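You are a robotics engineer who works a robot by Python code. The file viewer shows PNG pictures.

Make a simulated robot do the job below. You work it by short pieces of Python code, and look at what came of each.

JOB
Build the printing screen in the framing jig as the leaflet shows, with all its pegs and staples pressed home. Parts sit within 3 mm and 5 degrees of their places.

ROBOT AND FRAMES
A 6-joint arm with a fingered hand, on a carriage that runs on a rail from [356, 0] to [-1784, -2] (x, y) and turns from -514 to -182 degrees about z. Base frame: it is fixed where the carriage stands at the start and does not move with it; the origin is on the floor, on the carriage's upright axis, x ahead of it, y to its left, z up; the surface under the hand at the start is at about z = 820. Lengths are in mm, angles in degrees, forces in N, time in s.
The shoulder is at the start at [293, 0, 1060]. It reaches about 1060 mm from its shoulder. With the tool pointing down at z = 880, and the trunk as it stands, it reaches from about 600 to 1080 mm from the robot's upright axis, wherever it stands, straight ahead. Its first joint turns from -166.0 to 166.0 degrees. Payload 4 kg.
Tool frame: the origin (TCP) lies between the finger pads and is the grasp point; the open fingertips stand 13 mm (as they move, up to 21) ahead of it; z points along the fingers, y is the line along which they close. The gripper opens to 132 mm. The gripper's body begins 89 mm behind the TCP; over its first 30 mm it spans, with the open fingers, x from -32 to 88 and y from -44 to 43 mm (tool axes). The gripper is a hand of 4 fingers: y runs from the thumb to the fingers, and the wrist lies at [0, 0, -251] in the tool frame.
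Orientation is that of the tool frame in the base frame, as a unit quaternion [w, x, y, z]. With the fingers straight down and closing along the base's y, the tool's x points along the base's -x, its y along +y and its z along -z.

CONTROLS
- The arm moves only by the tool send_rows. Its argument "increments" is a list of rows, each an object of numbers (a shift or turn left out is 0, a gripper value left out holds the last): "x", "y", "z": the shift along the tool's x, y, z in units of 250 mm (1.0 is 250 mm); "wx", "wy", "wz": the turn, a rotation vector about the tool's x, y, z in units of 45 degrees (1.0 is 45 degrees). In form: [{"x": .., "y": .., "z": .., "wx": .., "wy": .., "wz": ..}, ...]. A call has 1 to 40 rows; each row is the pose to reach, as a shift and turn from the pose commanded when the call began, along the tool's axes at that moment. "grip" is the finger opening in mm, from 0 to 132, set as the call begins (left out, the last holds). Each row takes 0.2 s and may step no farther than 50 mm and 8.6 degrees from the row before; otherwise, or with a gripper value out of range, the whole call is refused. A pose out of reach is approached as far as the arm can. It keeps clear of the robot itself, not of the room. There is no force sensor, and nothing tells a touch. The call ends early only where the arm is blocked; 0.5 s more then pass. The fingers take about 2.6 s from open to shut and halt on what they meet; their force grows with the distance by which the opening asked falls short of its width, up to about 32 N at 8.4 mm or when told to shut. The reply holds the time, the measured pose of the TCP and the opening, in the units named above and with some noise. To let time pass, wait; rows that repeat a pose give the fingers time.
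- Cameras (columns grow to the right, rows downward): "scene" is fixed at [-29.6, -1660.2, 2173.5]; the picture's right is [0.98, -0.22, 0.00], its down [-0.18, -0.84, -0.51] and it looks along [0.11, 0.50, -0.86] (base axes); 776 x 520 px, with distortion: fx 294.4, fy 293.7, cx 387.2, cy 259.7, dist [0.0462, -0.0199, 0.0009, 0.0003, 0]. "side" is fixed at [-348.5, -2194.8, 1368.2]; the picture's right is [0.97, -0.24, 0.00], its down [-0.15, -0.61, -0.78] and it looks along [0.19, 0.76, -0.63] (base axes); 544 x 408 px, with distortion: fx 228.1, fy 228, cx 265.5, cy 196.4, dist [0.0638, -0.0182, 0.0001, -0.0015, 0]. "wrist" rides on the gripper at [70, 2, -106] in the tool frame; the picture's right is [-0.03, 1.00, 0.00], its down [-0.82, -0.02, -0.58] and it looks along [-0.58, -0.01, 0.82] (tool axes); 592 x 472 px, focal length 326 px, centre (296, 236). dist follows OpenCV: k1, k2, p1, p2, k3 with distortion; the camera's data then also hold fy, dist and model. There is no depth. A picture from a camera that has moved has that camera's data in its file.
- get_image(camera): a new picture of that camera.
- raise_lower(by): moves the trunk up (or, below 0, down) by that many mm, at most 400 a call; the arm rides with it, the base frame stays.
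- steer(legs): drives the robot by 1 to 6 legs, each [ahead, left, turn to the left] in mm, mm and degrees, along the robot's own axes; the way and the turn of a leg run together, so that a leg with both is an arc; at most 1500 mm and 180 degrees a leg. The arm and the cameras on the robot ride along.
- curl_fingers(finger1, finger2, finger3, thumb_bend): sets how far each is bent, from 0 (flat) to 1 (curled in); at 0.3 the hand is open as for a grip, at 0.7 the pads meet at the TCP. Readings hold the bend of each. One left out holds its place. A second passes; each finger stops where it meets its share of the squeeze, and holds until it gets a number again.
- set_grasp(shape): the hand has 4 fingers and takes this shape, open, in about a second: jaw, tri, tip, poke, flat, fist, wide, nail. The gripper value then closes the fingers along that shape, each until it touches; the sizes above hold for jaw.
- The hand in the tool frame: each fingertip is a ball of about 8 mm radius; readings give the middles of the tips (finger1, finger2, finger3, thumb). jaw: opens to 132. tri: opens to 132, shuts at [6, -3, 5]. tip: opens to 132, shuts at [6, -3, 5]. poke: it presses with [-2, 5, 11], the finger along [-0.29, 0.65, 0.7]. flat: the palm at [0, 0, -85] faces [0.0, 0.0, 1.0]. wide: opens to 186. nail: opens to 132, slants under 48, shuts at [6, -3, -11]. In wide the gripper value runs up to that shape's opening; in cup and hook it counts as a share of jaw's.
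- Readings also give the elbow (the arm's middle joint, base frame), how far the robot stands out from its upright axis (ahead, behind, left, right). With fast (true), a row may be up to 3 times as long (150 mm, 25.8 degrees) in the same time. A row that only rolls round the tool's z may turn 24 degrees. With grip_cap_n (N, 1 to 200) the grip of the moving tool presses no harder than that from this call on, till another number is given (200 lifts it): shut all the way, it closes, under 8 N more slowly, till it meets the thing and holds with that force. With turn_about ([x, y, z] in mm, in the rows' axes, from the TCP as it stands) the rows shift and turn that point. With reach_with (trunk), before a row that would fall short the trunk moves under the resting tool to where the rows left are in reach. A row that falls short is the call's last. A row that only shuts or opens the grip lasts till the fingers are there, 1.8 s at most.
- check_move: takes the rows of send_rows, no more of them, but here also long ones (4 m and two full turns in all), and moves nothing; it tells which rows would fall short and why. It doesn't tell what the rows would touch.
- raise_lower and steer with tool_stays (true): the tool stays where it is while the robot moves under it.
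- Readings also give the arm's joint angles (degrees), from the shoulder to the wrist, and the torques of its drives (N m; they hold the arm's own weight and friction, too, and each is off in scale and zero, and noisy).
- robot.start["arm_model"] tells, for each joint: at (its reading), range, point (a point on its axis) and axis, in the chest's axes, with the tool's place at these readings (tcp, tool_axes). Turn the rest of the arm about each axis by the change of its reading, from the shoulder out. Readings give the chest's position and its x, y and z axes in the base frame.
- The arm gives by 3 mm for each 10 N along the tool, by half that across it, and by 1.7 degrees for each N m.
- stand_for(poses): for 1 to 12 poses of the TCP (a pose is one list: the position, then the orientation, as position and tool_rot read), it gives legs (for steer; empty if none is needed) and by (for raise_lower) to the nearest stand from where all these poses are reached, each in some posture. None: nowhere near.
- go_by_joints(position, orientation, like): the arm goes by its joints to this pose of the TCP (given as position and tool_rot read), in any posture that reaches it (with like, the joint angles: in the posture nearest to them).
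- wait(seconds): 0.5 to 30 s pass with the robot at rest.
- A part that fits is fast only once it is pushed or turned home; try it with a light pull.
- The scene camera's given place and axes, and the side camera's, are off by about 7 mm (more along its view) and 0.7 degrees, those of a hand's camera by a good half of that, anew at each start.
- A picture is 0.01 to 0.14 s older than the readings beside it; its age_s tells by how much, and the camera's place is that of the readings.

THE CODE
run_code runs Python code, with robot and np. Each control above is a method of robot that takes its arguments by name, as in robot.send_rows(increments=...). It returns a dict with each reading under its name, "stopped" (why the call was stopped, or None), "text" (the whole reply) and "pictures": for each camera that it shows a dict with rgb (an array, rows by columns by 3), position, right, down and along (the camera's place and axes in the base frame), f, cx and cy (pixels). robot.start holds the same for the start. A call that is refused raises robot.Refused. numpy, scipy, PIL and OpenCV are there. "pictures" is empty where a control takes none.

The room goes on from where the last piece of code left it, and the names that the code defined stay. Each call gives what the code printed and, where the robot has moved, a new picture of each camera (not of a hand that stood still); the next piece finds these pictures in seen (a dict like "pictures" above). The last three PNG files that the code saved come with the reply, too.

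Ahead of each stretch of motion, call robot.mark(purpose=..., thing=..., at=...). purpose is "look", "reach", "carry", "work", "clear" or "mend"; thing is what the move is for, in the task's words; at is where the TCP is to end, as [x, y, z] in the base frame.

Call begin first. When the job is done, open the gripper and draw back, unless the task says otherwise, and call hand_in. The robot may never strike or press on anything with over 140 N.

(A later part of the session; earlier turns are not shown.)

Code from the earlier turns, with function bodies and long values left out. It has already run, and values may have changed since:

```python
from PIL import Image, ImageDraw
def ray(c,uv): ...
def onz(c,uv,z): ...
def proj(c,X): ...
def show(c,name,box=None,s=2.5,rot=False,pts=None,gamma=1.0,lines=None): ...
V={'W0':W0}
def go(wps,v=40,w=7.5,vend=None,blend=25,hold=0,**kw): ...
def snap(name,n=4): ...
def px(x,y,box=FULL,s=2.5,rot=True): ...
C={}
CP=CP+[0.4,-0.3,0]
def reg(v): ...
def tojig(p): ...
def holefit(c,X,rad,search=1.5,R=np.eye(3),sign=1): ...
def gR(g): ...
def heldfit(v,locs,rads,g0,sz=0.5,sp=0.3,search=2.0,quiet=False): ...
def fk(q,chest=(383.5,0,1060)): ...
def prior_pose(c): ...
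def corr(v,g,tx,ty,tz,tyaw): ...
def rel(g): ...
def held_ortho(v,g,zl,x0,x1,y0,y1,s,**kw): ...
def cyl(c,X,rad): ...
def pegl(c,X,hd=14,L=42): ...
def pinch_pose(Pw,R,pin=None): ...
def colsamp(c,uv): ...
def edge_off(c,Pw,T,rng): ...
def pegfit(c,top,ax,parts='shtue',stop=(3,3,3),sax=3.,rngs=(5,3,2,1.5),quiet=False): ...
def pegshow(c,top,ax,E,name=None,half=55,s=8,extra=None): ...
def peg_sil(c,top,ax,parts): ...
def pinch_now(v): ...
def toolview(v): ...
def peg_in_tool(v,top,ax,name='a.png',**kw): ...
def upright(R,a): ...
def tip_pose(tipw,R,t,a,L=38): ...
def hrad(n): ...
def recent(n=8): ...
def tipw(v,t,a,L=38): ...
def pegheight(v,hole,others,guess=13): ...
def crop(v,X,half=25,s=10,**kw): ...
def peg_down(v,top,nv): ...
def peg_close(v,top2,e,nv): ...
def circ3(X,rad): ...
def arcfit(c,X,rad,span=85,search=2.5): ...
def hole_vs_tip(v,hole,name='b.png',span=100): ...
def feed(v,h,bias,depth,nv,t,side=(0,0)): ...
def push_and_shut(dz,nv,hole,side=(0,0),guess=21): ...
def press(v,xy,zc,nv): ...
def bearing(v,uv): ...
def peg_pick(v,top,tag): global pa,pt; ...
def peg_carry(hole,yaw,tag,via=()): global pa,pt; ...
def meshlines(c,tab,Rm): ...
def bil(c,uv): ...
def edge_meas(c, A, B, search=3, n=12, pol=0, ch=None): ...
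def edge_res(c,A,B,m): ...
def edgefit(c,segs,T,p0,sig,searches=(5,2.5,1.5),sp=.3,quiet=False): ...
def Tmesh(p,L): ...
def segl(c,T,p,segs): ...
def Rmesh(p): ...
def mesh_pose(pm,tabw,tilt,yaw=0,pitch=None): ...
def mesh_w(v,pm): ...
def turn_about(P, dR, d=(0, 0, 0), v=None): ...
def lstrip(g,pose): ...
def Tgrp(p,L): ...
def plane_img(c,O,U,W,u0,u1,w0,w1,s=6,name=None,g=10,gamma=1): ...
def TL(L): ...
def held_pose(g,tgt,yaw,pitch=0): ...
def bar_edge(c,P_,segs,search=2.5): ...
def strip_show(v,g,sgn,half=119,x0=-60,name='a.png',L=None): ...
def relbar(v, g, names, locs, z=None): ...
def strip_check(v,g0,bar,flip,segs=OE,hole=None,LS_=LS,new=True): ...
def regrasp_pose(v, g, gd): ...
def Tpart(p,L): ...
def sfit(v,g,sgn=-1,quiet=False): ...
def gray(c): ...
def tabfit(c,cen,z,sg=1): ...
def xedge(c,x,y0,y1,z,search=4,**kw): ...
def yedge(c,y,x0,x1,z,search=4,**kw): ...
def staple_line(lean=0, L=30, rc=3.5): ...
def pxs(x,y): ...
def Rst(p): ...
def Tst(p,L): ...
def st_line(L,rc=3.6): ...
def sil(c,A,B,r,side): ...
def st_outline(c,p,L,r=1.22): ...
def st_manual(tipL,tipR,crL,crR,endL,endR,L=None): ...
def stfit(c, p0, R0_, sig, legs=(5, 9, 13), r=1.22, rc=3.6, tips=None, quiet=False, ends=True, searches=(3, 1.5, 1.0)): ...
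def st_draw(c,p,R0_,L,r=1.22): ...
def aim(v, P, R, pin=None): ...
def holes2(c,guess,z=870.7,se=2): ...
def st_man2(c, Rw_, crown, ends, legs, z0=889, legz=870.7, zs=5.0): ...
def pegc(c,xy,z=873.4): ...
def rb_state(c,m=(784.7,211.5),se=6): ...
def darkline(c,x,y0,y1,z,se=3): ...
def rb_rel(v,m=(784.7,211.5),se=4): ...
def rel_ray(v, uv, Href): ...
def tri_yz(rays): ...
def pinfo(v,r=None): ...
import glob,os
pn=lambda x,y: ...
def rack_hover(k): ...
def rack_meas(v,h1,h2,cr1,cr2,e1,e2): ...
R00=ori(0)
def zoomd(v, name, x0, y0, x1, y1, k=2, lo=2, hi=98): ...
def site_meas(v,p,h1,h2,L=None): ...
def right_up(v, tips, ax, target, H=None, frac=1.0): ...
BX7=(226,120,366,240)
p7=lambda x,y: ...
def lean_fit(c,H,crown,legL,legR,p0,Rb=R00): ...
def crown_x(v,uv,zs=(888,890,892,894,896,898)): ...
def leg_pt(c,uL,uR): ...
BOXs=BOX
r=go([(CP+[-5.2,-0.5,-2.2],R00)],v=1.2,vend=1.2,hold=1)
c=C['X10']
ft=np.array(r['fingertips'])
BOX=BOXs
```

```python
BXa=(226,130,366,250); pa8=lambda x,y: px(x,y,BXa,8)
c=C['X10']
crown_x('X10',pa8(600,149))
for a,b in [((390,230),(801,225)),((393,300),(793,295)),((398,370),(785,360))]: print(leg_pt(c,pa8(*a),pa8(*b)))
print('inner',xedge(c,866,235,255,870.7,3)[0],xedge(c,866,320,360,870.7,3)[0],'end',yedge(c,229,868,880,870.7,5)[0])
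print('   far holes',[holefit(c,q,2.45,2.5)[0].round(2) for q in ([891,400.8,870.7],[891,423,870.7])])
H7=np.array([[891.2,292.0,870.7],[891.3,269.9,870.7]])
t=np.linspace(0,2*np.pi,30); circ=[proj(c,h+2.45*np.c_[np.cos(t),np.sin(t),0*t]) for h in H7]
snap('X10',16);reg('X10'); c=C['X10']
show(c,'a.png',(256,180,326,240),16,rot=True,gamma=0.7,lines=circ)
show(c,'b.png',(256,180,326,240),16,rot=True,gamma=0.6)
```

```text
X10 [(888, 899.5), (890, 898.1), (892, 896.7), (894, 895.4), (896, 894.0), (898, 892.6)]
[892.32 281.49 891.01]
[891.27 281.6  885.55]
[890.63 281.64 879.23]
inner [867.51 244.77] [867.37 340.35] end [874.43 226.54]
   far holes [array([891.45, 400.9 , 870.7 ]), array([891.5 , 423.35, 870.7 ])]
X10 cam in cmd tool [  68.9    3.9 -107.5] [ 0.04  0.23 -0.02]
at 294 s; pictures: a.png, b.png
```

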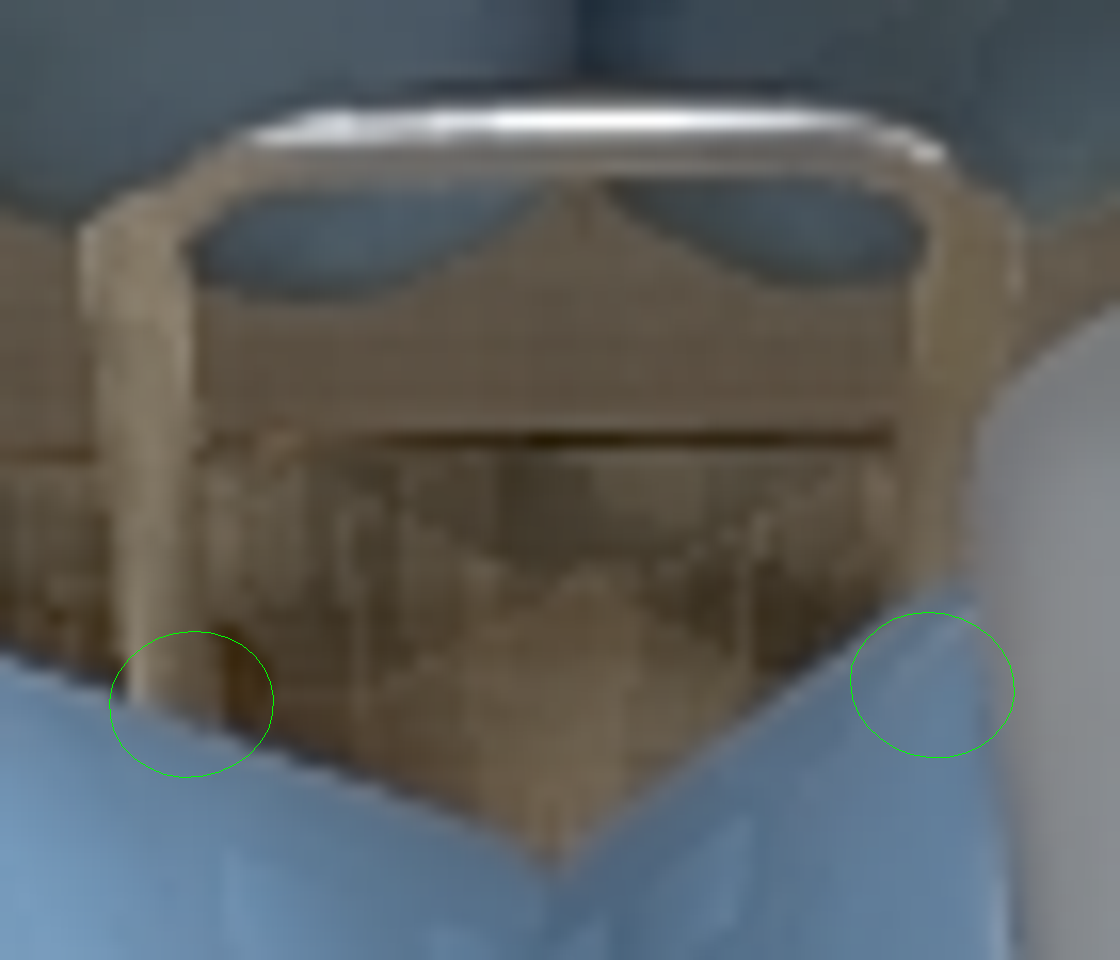

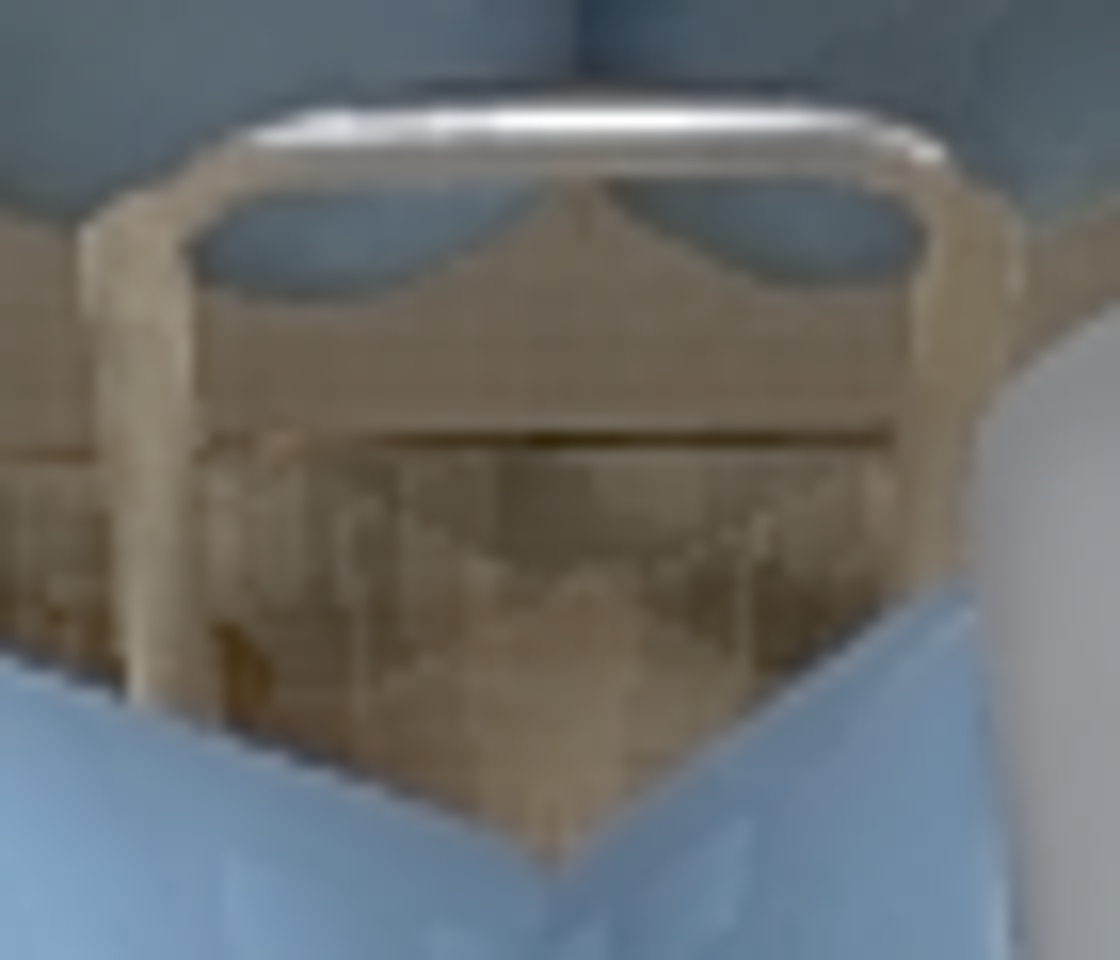

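```python
ims=[]
ks=['U8','U9','U10','U11','U12','U13','U14','U15','U16','U17','U18','U19']
for k in ks:
    R_=V[k]['CR']; print(k,V[k]['CP'],'w',V[k]['r']['gripper_width'],'toolz',R_[:,2].round(2), C[k]['tp'] if k in C else None,V[k]['r']['clock'])
    ims.append(show(V[k],'t.png',(226,90,366,230),2.8,rot=True))
W=ims[0].width;Hh=ims[0].height
im=Image.new('RGB',(W*4,Hh*3))
for i,x in enumerate(ims): im.paste(x,(W*(i%4),Hh*(i//4)))
im.save('a.png'); os.remove('t.png')
for n in ['p8','p8b','p11','p12','p19']: print(n,globals()[n])
```

```text
U8 [785.01 188.1  885.67] w 31.9 toolz [-0.    0.07 -1.  ] [785.41 188.2  886.54] 251.2
U9 [785.43 191.7  905.76] w 0.0 toolz [ 0.  0. -1.] [785.84 192.83 905.44] 254.1
U10 [785.43 191.1  908.26] w 0.0 toolz [ 0.  0. -1.] [785.48 193.17 907.89] 254.9
U11 [785.43 191.1  908.26] w 32.1 toolz [ 0.  0. -1.] [785.92 193.24 907.75] 256.3
U12 [784.14 190.04 891.36] w 32.1 toolz [ 0.  0. -1.] [784.06 191.37 891.35] 257.2
U13 [784.14 190.04 891.36] w 21.6 toolz [ 0.  0. -1.] [784.18 190.98 890.97] 258.7
U14 [784.84 190.24 885.56] w 17.7 toolz [ 0.  0. -1.] [784.25 190.89 886.46] 260.1
U15 [784.84 190.24 885.56] w 32.1 toolz [ 0.  0. -1.] [784.26 191.14 886.4 ] 261.4
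U16 [785.04 187.74 881.56] w 30.6 toolz [ 0.  0. -1.] [784.9  190.8  885.01] 263.1
U17 [785.04 187.24 883.26] w 32.8 toolz [ 0.  0. -1.] [785.22 189.18 886.06] 263.9
U18 [783.9 263.6 873.3] w 42.0 toolz [ 0.  0. -1.] [783.86 266.24 883.17] 265.8
U19 [783.9 264.6 891.3] w 40.6 toolz [ 0.  0. -1.] [782.08 265.76 891.79] 266.9
p8 [786.46 210.01 889.25   0.42   3.36   3.21]
p8b [786.3  209.57 888.22   0.01   3.99   1.91]
p11 [784.9  210.26 892.04  -1.12   3.73   1.11]
p12 [784.43 209.6  891.45   0.07   4.91   0.46]
p19 [783.04 209.84 888.34   1.62   3.45  -1.21]
at 294 s; pictures: a.png
```

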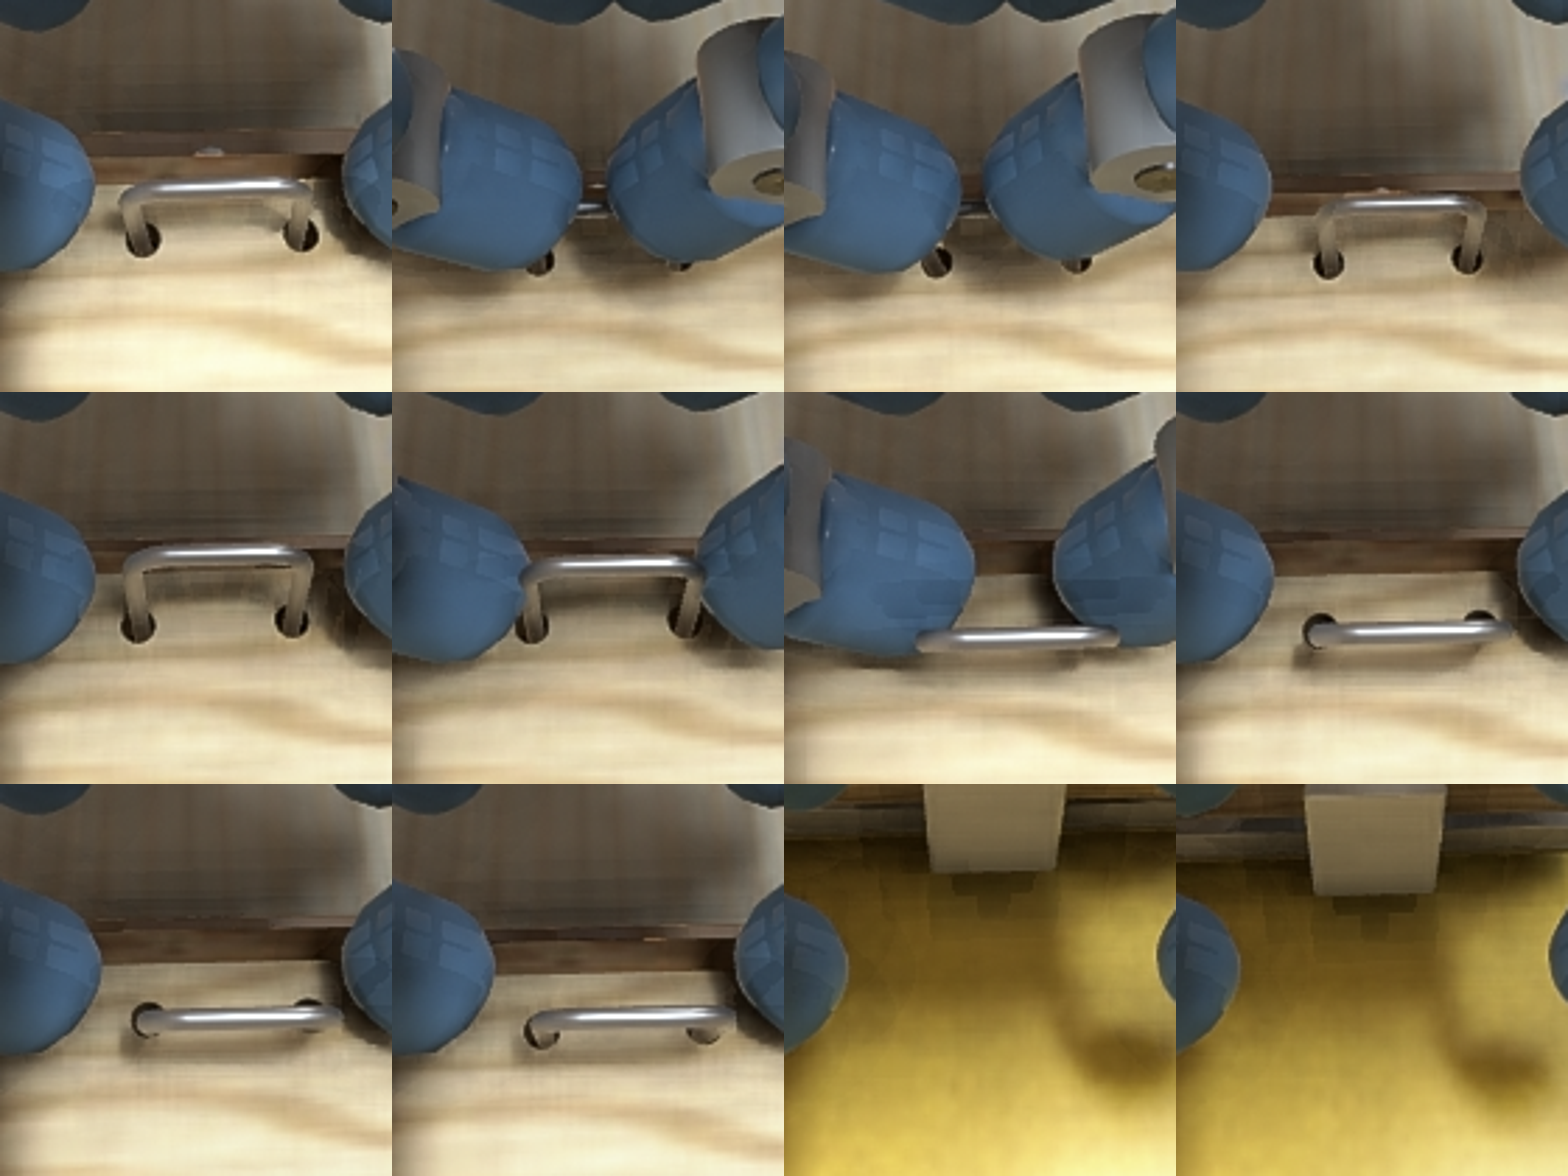

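```python
r=go([(CP+[-3.8,-0.3,0],R00)],v=1.0,vend=1.0,hold=1)
snap('X11',8);reg('X11'); print(r['fingertips'])
c=C['X11']; ft=np.array(r['fingertips']); print(c['tp']+ft@c['tR'].T)
BOX=BXa; zoomd('X11','a.png',330,0,930,500); BOX=BOXs
```

```text
t 295.0 cmd [878.5 278.9 900.3] meas-cmd [-0.5  0.9 -1.3] rot [0.   0.11 0.  ] grip 0.0 stopped None
  joints [-29.5, 34.4, 0.0, 100.2, 0.1, 45.6, -60.6] torq [-0.07, -24.39, -1.19, -7.6, -0.19, 0.01, 0.08]
X11 cam in cmd tool [  69.8    2.5 -105.2] [0.06 0.24 0.02]
[[17.7, 4.9, 4.6], [-17.8, 4.5, 4.1], [-17.9, -5.1, 3.6], [18.0, -2.7, 3.9]]
[[860.78 284.84 895.04]
 [896.28 284.44 895.41]
 [896.38 274.84 895.92]
 [860.48 277.24 895.74]]
at 295 s; pictures: scene, wrist, side, a.png
```

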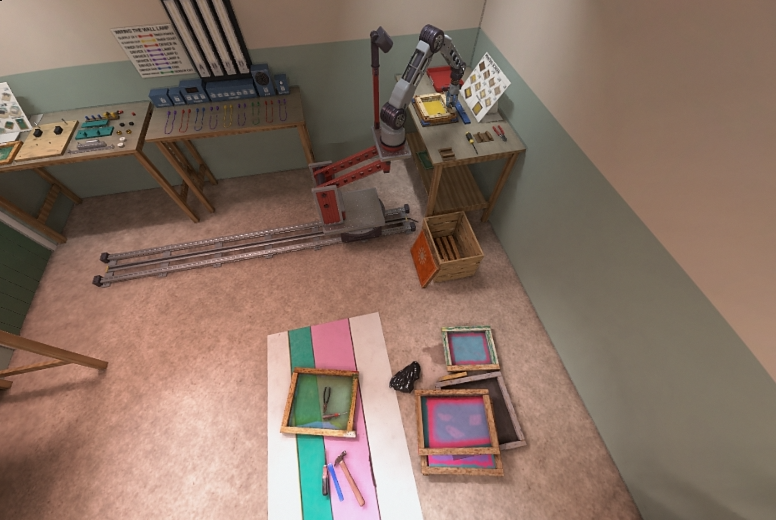

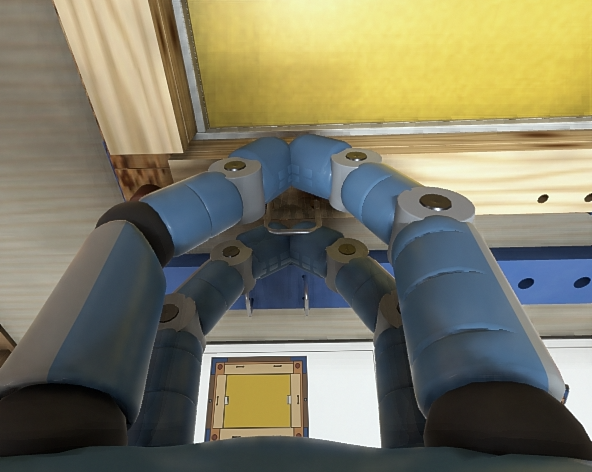

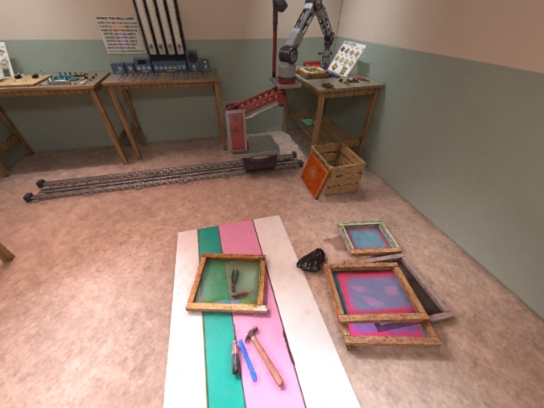

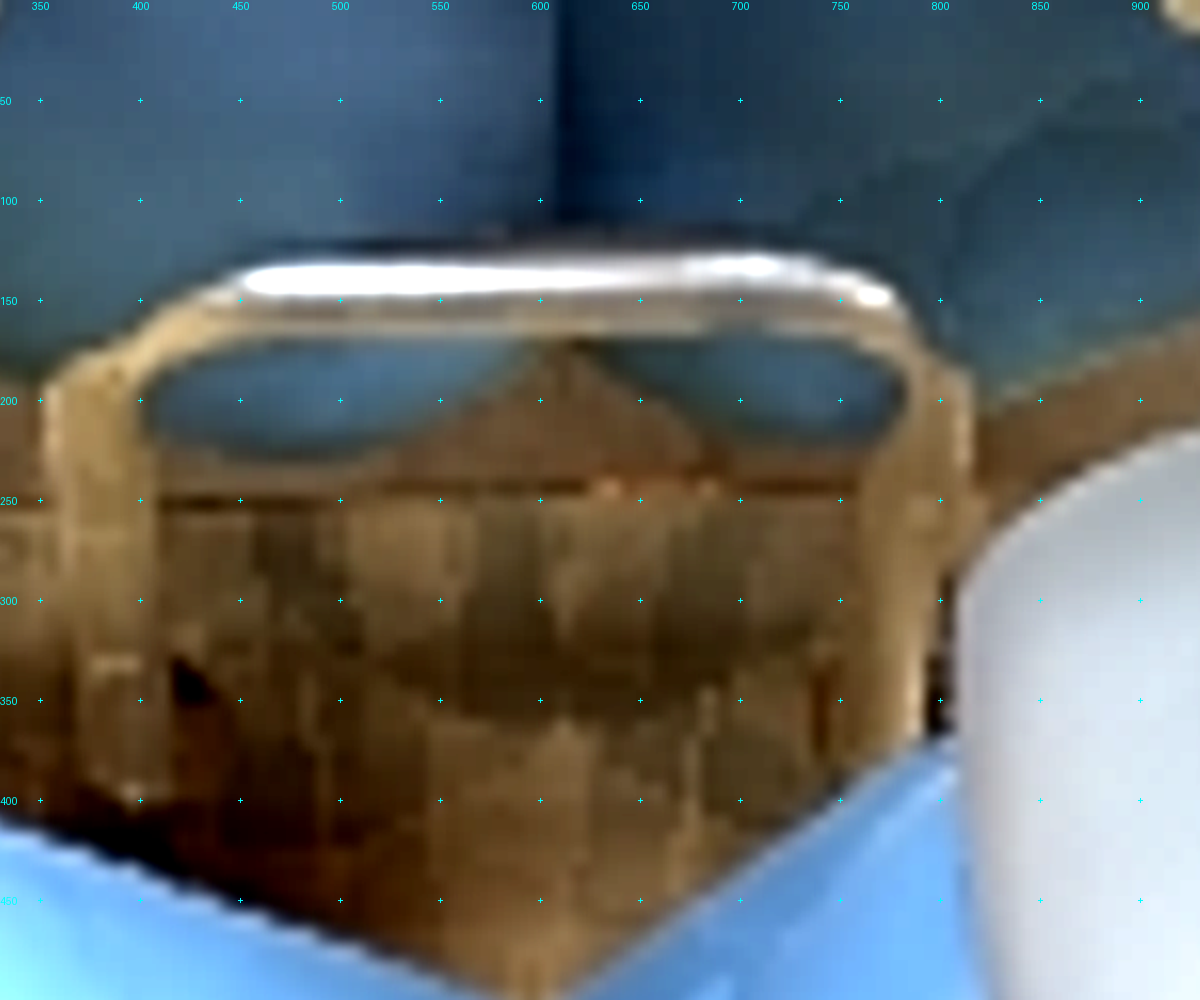

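```python
c=C['X11']
crown_x('X11',pa8(600,146),(886,888,890,892,894,896,898))
for a,b in [((381,230),(789,225)),((386,300),(779,295)),((392,360),(770,352))]: print(leg_pt(c,pa8(*a),pa8(*b)))
print('inner',xedge(c,866,235,255,870.7,3)[0],xedge(c,866,320,360,870.7,3)[0],'end',yedge(c,229,868,880,870.7,5)[0])
print('   far holes',[holefit(c,q,2.45,2.5)[0].round(2) for q in ([891,400.8,870.7],[891,423,870.7])])
print('outer edge here',onz(c,pa8(600,247),870.7))
for v in ['X8','X9','X10','X11']:
    cc=C[v]; print(v,'short strip end',xedge(cc,864,212,224,870.7,3)[0],'inner',xedge(cc,867,236,252,870.7,2)[0])
circ=[proj(c,h+2.45*np.c_[np.cos(t),np.sin(t),0*t]) for h in H7]
snap('X11',16);reg('X11'); c=C['X11']
show(c,'a.png',(256,180,326,240),16,rot=True,gamma=0.7,lines=circ)
show(c,'b.png',None,2,rot=True)
```

```text
X11 [(886, 895.6), (888, 894.2), (890, 892.9), (892, 891.5), (894, 890.1), (896, 888.7), (898, 887.3)]
[888.54 281.16 888.55]
[888.25 281.25 881.76]
[888.48 281.28 874.84]
inner [865.01 245.16] [866.31 340.11] end [874.4  226.69]
   far holes [array([890.15, 399.55, 870.7 ]), array([890. , 421.7, 870.7])]
outer edge here [898.56 279.78 870.7 ]
X8 short strip end [864.05 217.99] inner [867.06 244.  ]
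X9 short strip end [864.29 217.92] inner [867.3  243.95]
X10 short strip end [864.6  217.84] inner [867.65 243.9 ]
X11 short strip end [863.61 218.11] inner [867.06 244.  ]
X11 cam in cmd tool [  69.8    2.5 -105.2] [0.06 0.24 0.02]
at 295 s; pictures: a.png, b.png
```

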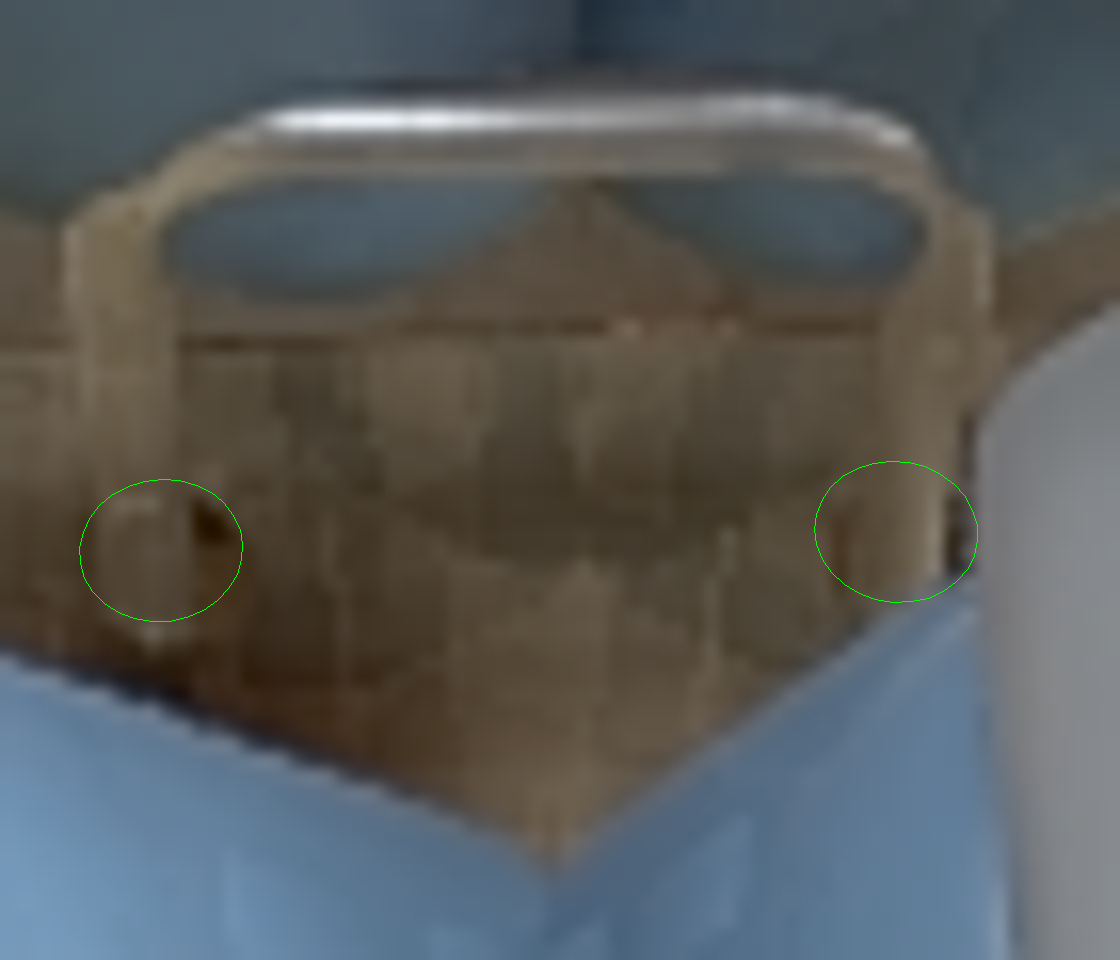

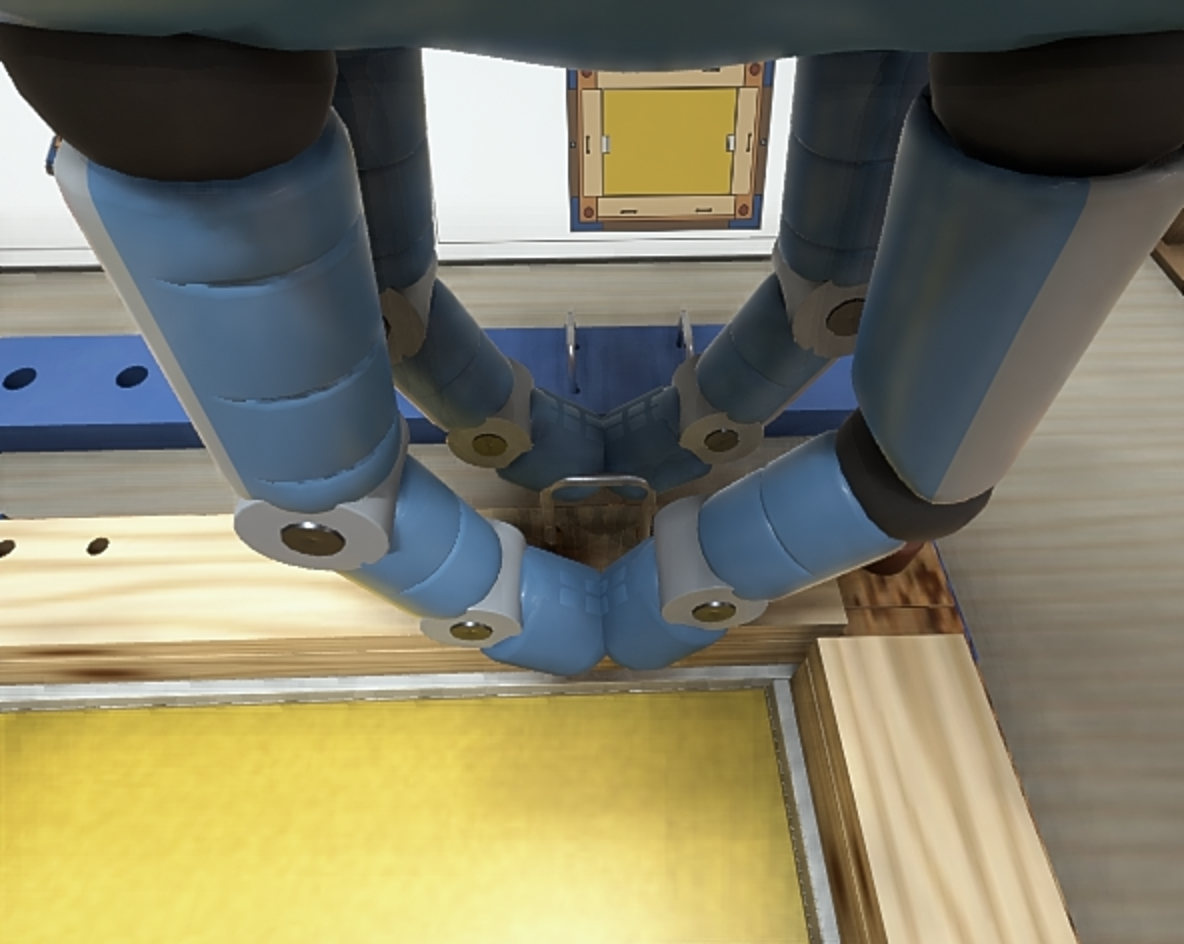

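```python
r=go([(CP+[2.5,0,1],R00),(np.array([881.,279.4,915.5]),R00)],v=4,blend=1,vend=3,hold=1)
snap('X12',12);reg('X12'); print(r['fingertips'])
c=C['X12']; ft=np.array(r['fingertips']); print(c['tp']+ft@c['tR'].T)
BOX=BXa; zoomd('X12','a.png',330,100,930,600); BOX=BOXs
print('short strip end',xedge(c,864,212,224,870.7,3)[0],'inner',xedge(c,867,236,252,870.7,2)[0])
```

```text
t 296.3 cmd [881.  279.4 915.5] meas-cmd [0.6 1.1 1.2] rot [0.   0.11 0.  ] grip 0.0 stopped None
  joints [-29.4, 33.4, 0.0, 99.1, 0.1, 47.7, -60.6] torq [0.57, -23.41, -1.21, -7.53, -0.16, 0.05, -0.03]
X12 cam in cmd tool [  70.1    3.6 -107.9] [0.09 0.12 0.04]
[[17.7, 4.9, 4.6], [-17.8, 4.5, 4.1], [-17.9, -5.1, 3.6], [18.0, -2.7, 3.9]]
[[863.68 285.72 912.17]
 [899.18 285.29 912.57]
 [899.27 275.7  913.08]
 [863.37 278.12 912.88]]
short strip end [863.83 218.05] inner [866.86 244.03]
at 296 s; pictures: scene, wrist, side, a.png
```

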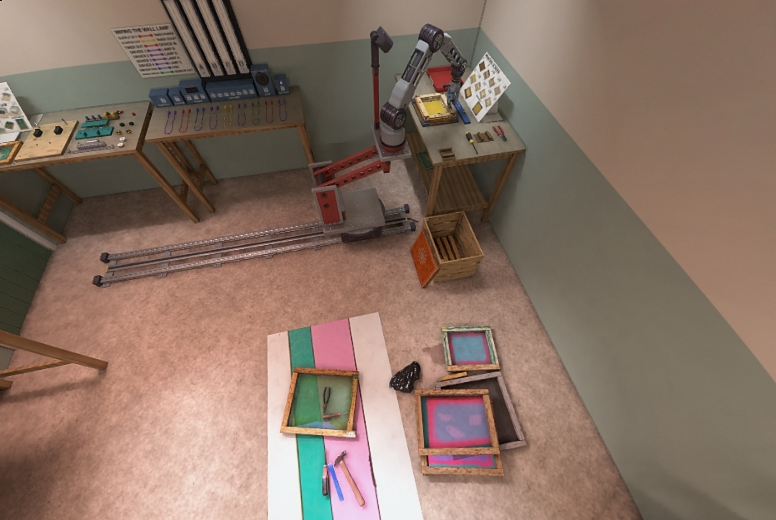

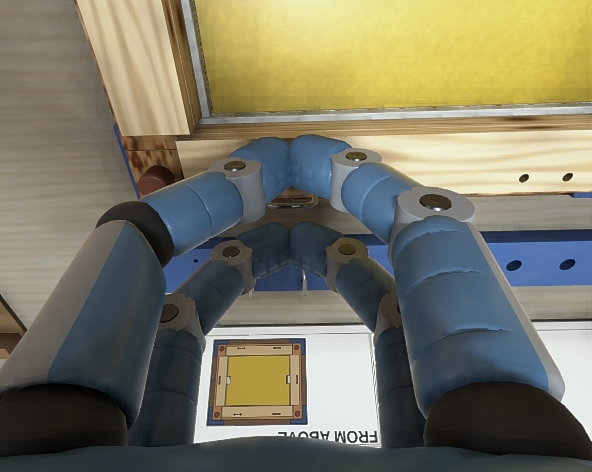

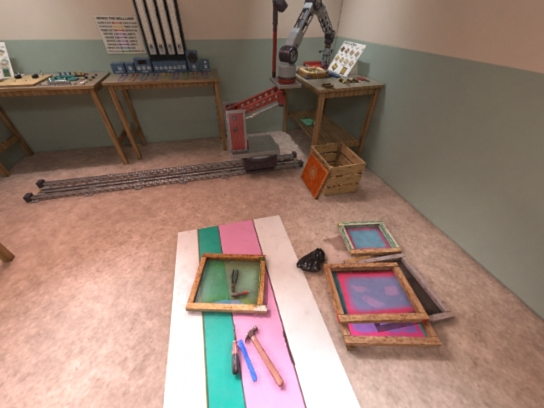

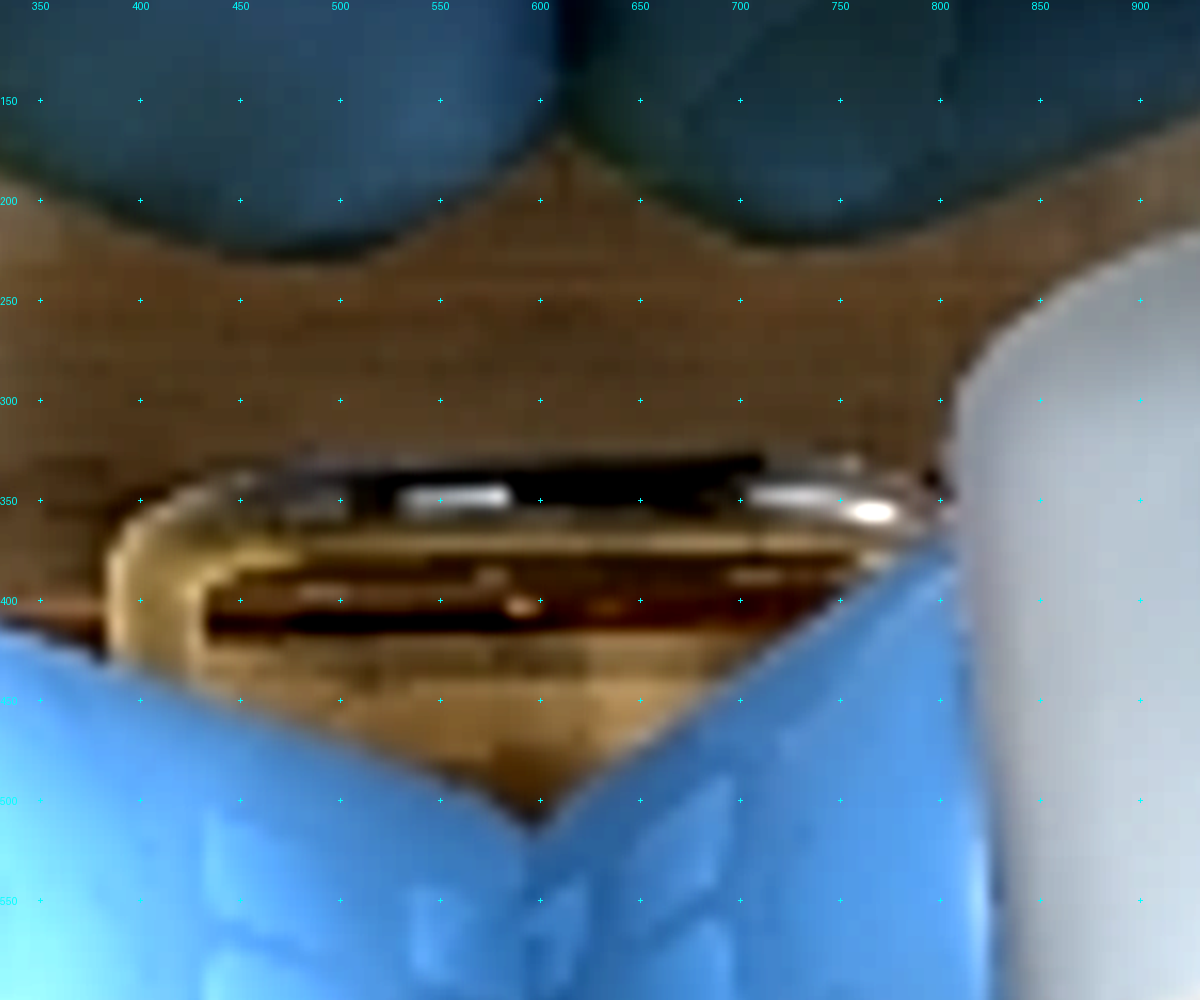

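```python
crown_x('X11',pa8(600,146),(886,888,890,892,894,896,898))
crown_x('X12',pa8(600,353),(886,888,890,892,894,896,898))
for v,u in (('X11',(600,247)),('X12',(600,416)),('X10',(600,305))): print(v,'outer edge',onz(C[v],pa8(*u),870.7))
print(onz(C['X12'],pa8(408,410),889),onz(C['X12'],pa8(408,410),884))
```

```text
X11 [(886, 895.6), (888, 894.2), (890, 892.9), (892, 891.5), (894, 890.1), (896, 888.7), (898, 887.3)]
X12 [(886, 895.0), (888, 893.9), (890, 892.7), (892, 891.6), (894, 890.4), (896, 889.2), (898, 888.1)]
X11 outer edge [898.56 279.78 870.7 ]
X12 outer edge [899.05 280.48 870.7 ]
X10 outer edge [899.72 280.74 870.7 ]
[889.73 292.33 889.  ] [892.49 292.58 884.  ]
at 296 s; pictures: none, as the robot has not moved
```

```python
robot.mark(purpose='work',thing='second staple (press it home in the far long strip)',at=[872,280,882])
T=CP+[-9.2,0.6,0]
r=go([(T+[0,0,-1],R00),(np.r_[T[:2],908.],R00)],v=3,blend=1.5,vend=1.5,hold=1)
snap('X13',8);reg('X13'); print(r['fingertips'])
c=C['X13']; ft=np.array(r['fingertips']); print(c['tp'],c['tp']+ft@c['tR'].T)
BOX=BXa; zoomd('X13','a.png',330,60,930,560); BOX=BOXs
print('short strip end',xedge(c,864,212,224,870.7,3)[0],'inner',xedge(c,867,236,252,870.7,2)[0])
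```

```text
t 297.9 cmd [871.8 280.  908. ] meas-cmd [-0.2  0.9  1.5] rot [0.23 0.   0.11] grip 0.0 stopped None
  joints [-29.9, 33.0, 0.0, 101.0, 0.1, 46.0, -60.1] torq [0.18, -21.05, -1.16, -5.69, -0.27, -0.02, 0.03]
X13 cam in cmd tool [  69.     2.2 -108.4] [ 0.03  0.1  -0.  ]
[[17.7, 4.9, 4.6], [-17.8, 4.5, 4.1], [-17.9, -5.1, 3.6], [18.0, -2.7, 3.9]]
[872.42 280.98 910.02] [[854.71 285.88 905.45]
 [890.21 285.49 905.91]
 [890.32 275.89 906.4 ]
 [854.41 278.28 906.14]]
short strip end [863.7  218.08] inner [866.28 244.11]
at 298 s; pictures: scene, wrist, side, a.png
```

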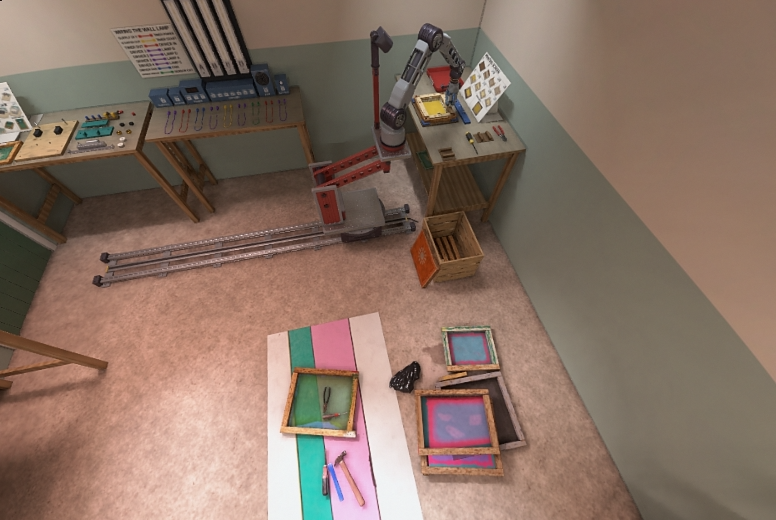

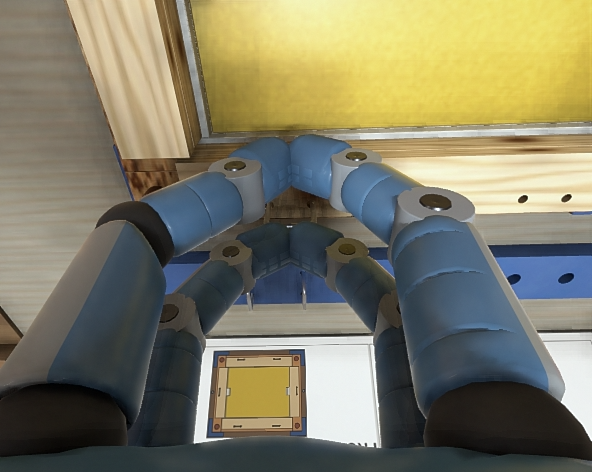

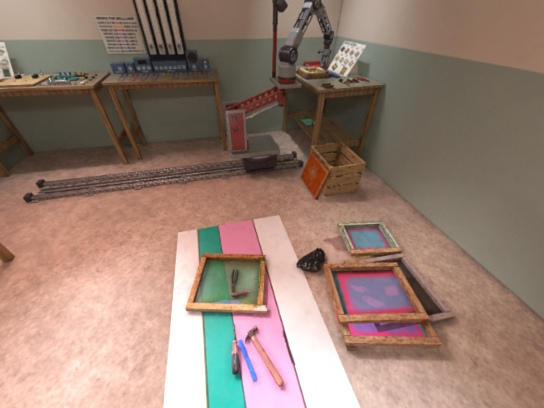

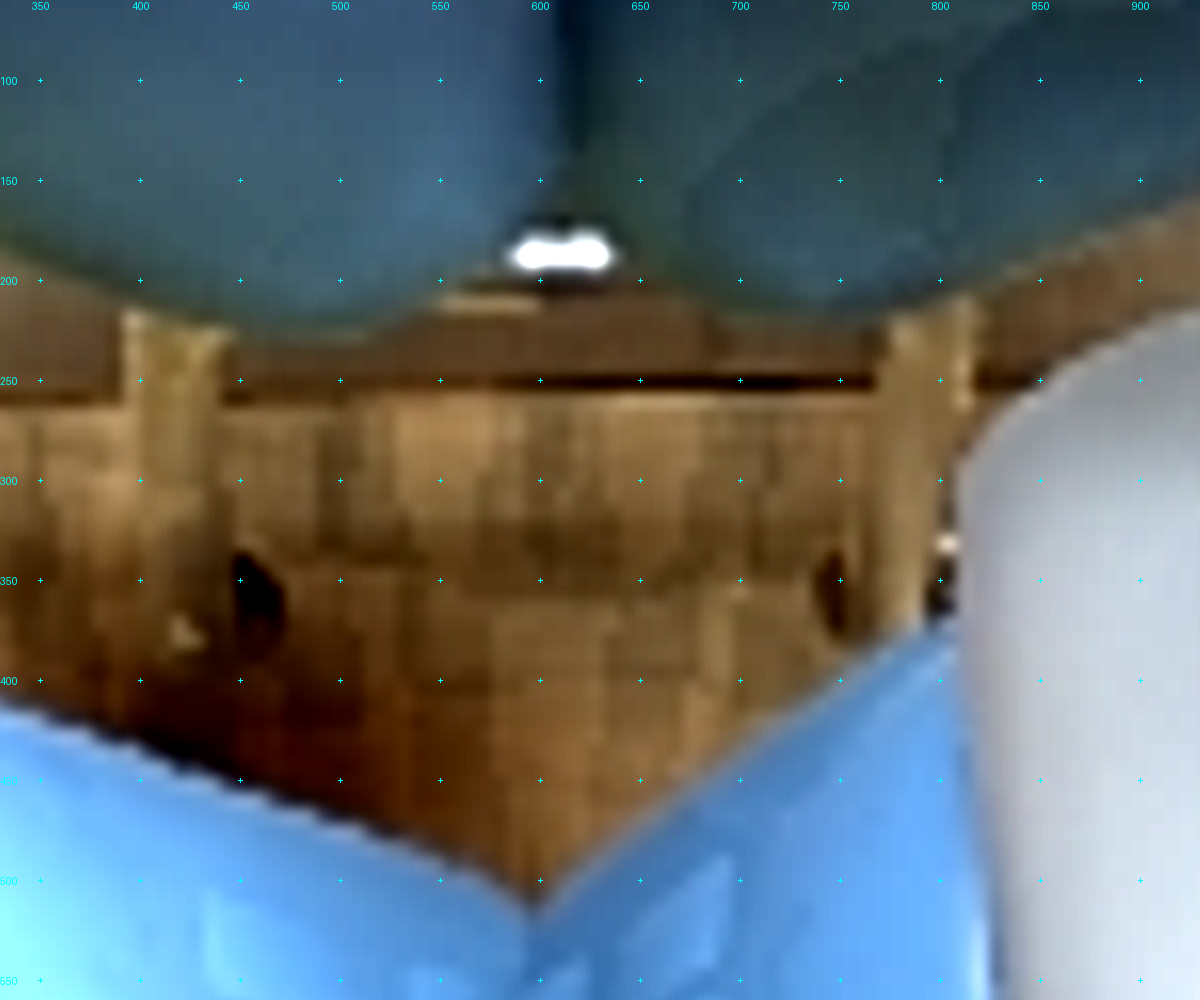

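```python
c=C['X13']
crown_x('X13',pa8(610,194),(892,893,894,895,896,897))
print('holes',onz(c,pa8(438,362),870.7),onz(c,pa8(773,356),870.7),'outer',onz(c,pa8(600,258),870.7))
for a,b in [((416,240),(792,235)),((422,310),(781,305))]: print(leg_pt(c,pa8(*a),pa8(*b)))
for v in ['X10','X11','X12','X13']:
    cc=C[v]; print(v,'short strip end',xedge(cc,864,208,226,870.7,3)[0],'inner',xedge(cc,867,232,256,870.7,2)[0],xedge(cc,867,320,360,870.7,2)[0],[holefit(cc,q,2.45,2.5)[0].round(2)[:2] for q in ([891,400.8,870.7],[891,423,870.7])], 'mesh rim',xedge(cc,862,300,340,848,4)[0])
show(c,'a.png',None,2,rot=True)
```

```text
X13 [(892, 889.3), (893, 888.6), (894, 888.0), (895, 887.3), (896, 886.6), (897, 886.0)]
holes [890.72 291.29 870.7 ] [890.61 269.65 870.7 ] outer [898.36 280.57 870.7 ]
[888.49 280.87 888.61]
[888.91 280.9  880.03]
X10 short strip end [864.65 216.83] inner [867.62 243.91] [867.37 340.12] [array([891.45, 400.9 ]), array([891.5 , 423.35])] mesh rim [862.85 320.15]
X11 short strip end [863.62 217.11] inner [866.54 244.09] [866.3  339.88] [array([890.15, 399.55]), array([890. , 421.7])] mesh rim [861.76 320.  ]
X12 short strip end [863.88 217.04] inner [866.91 244.03] [866.68 339.97] [array([890.65, 400.25]), array([890.65, 422.45])] mesh rim [862.25 320.06]
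X13 short strip end [863.75 217.07] inner [866.44 244.1 ] [866.31 339.89] [array([890.25, 399.6 ]), array([890.2 , 421.65])] mesh rim [861.71 319.99]
at 298 s; pictures: a.png
```

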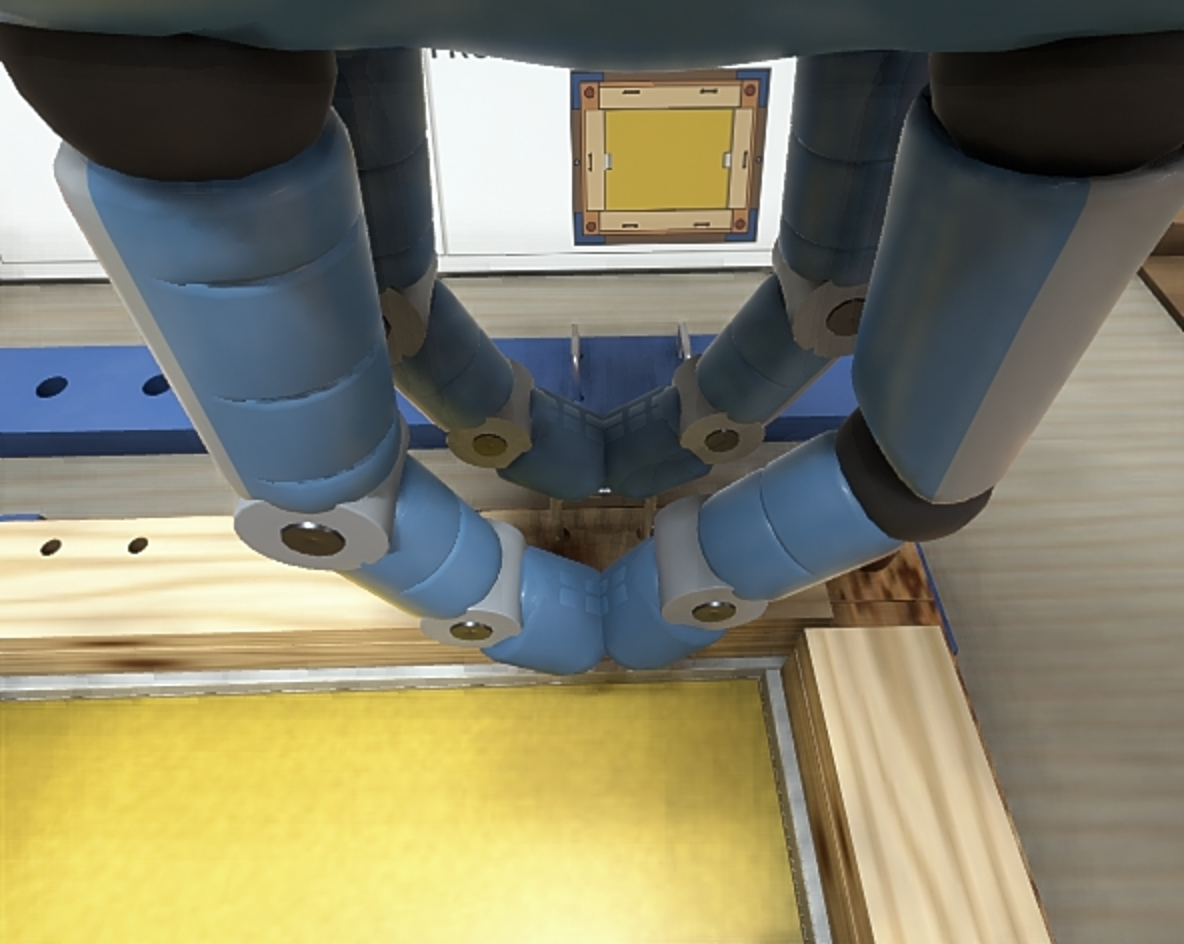

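```python
r=go([(CP+[2.2,0,-1],R00),(CP+[2.2,0,-4.5],R00)],v=1.5,blend=.5,vend=1.5,hold=1)
snap('X14',8);reg('X14'); print(r['fingertips'])
c=C['X14']; ft=np.array(r['fingertips']); print(c['tp'],c['tp']+ft@c['tR'].T); pinfo('X14')
BOX=BXa; zoomd('X14','a.png',330,60,930,560); BOX=BOXs
cc=c;print('short strip end',xedge(cc,864,208,226,870.7,3)[0],'inner',xedge(cc,867,232,256,870.7,2)[0],xedge(cc,867,320,360,870.7,2)[0])
```

```text
t 299.0 cmd [874.  280.  903.5] meas-cmd [-0.2  1.4  0. ] rot [0.11 0.   0.11] grip 0.0 stopped None
  joints [-29.9, 33.6, 0.0, 100.8, 0.0, 45.6, -60.1] torq [0.07, -20.67, -1.38, -5.9, -0.15, 0.12, 0.1]
X14 cam in cmd tool [  69.1    4.7 -107.8] [-0.09 -0.07  0.01]
[[17.7, 4.9, 4.6], [-17.8, 4.5, 4.1], [-17.9, -5.1, 3.6], [18.0, -2.7, 3.9]]
[874.48 282.19 904.73] [[856.78 287.08 900.13]
 [892.28 286.71 900.64]
 [892.39 277.11 901.13]
 [856.48 279.48 900.82]]
X14 tcp over strip 34.0 dev z 1.2 tips [[17.7, 4.9, 4.6], [18.0, -2.7, 3.9]] crown top over strip ~ 21.1
short strip end [863.94 217.02] inner [866.67 244.07] [866.45 339.92]
at 299 s; pictures: scene, wrist, side, a.png
```

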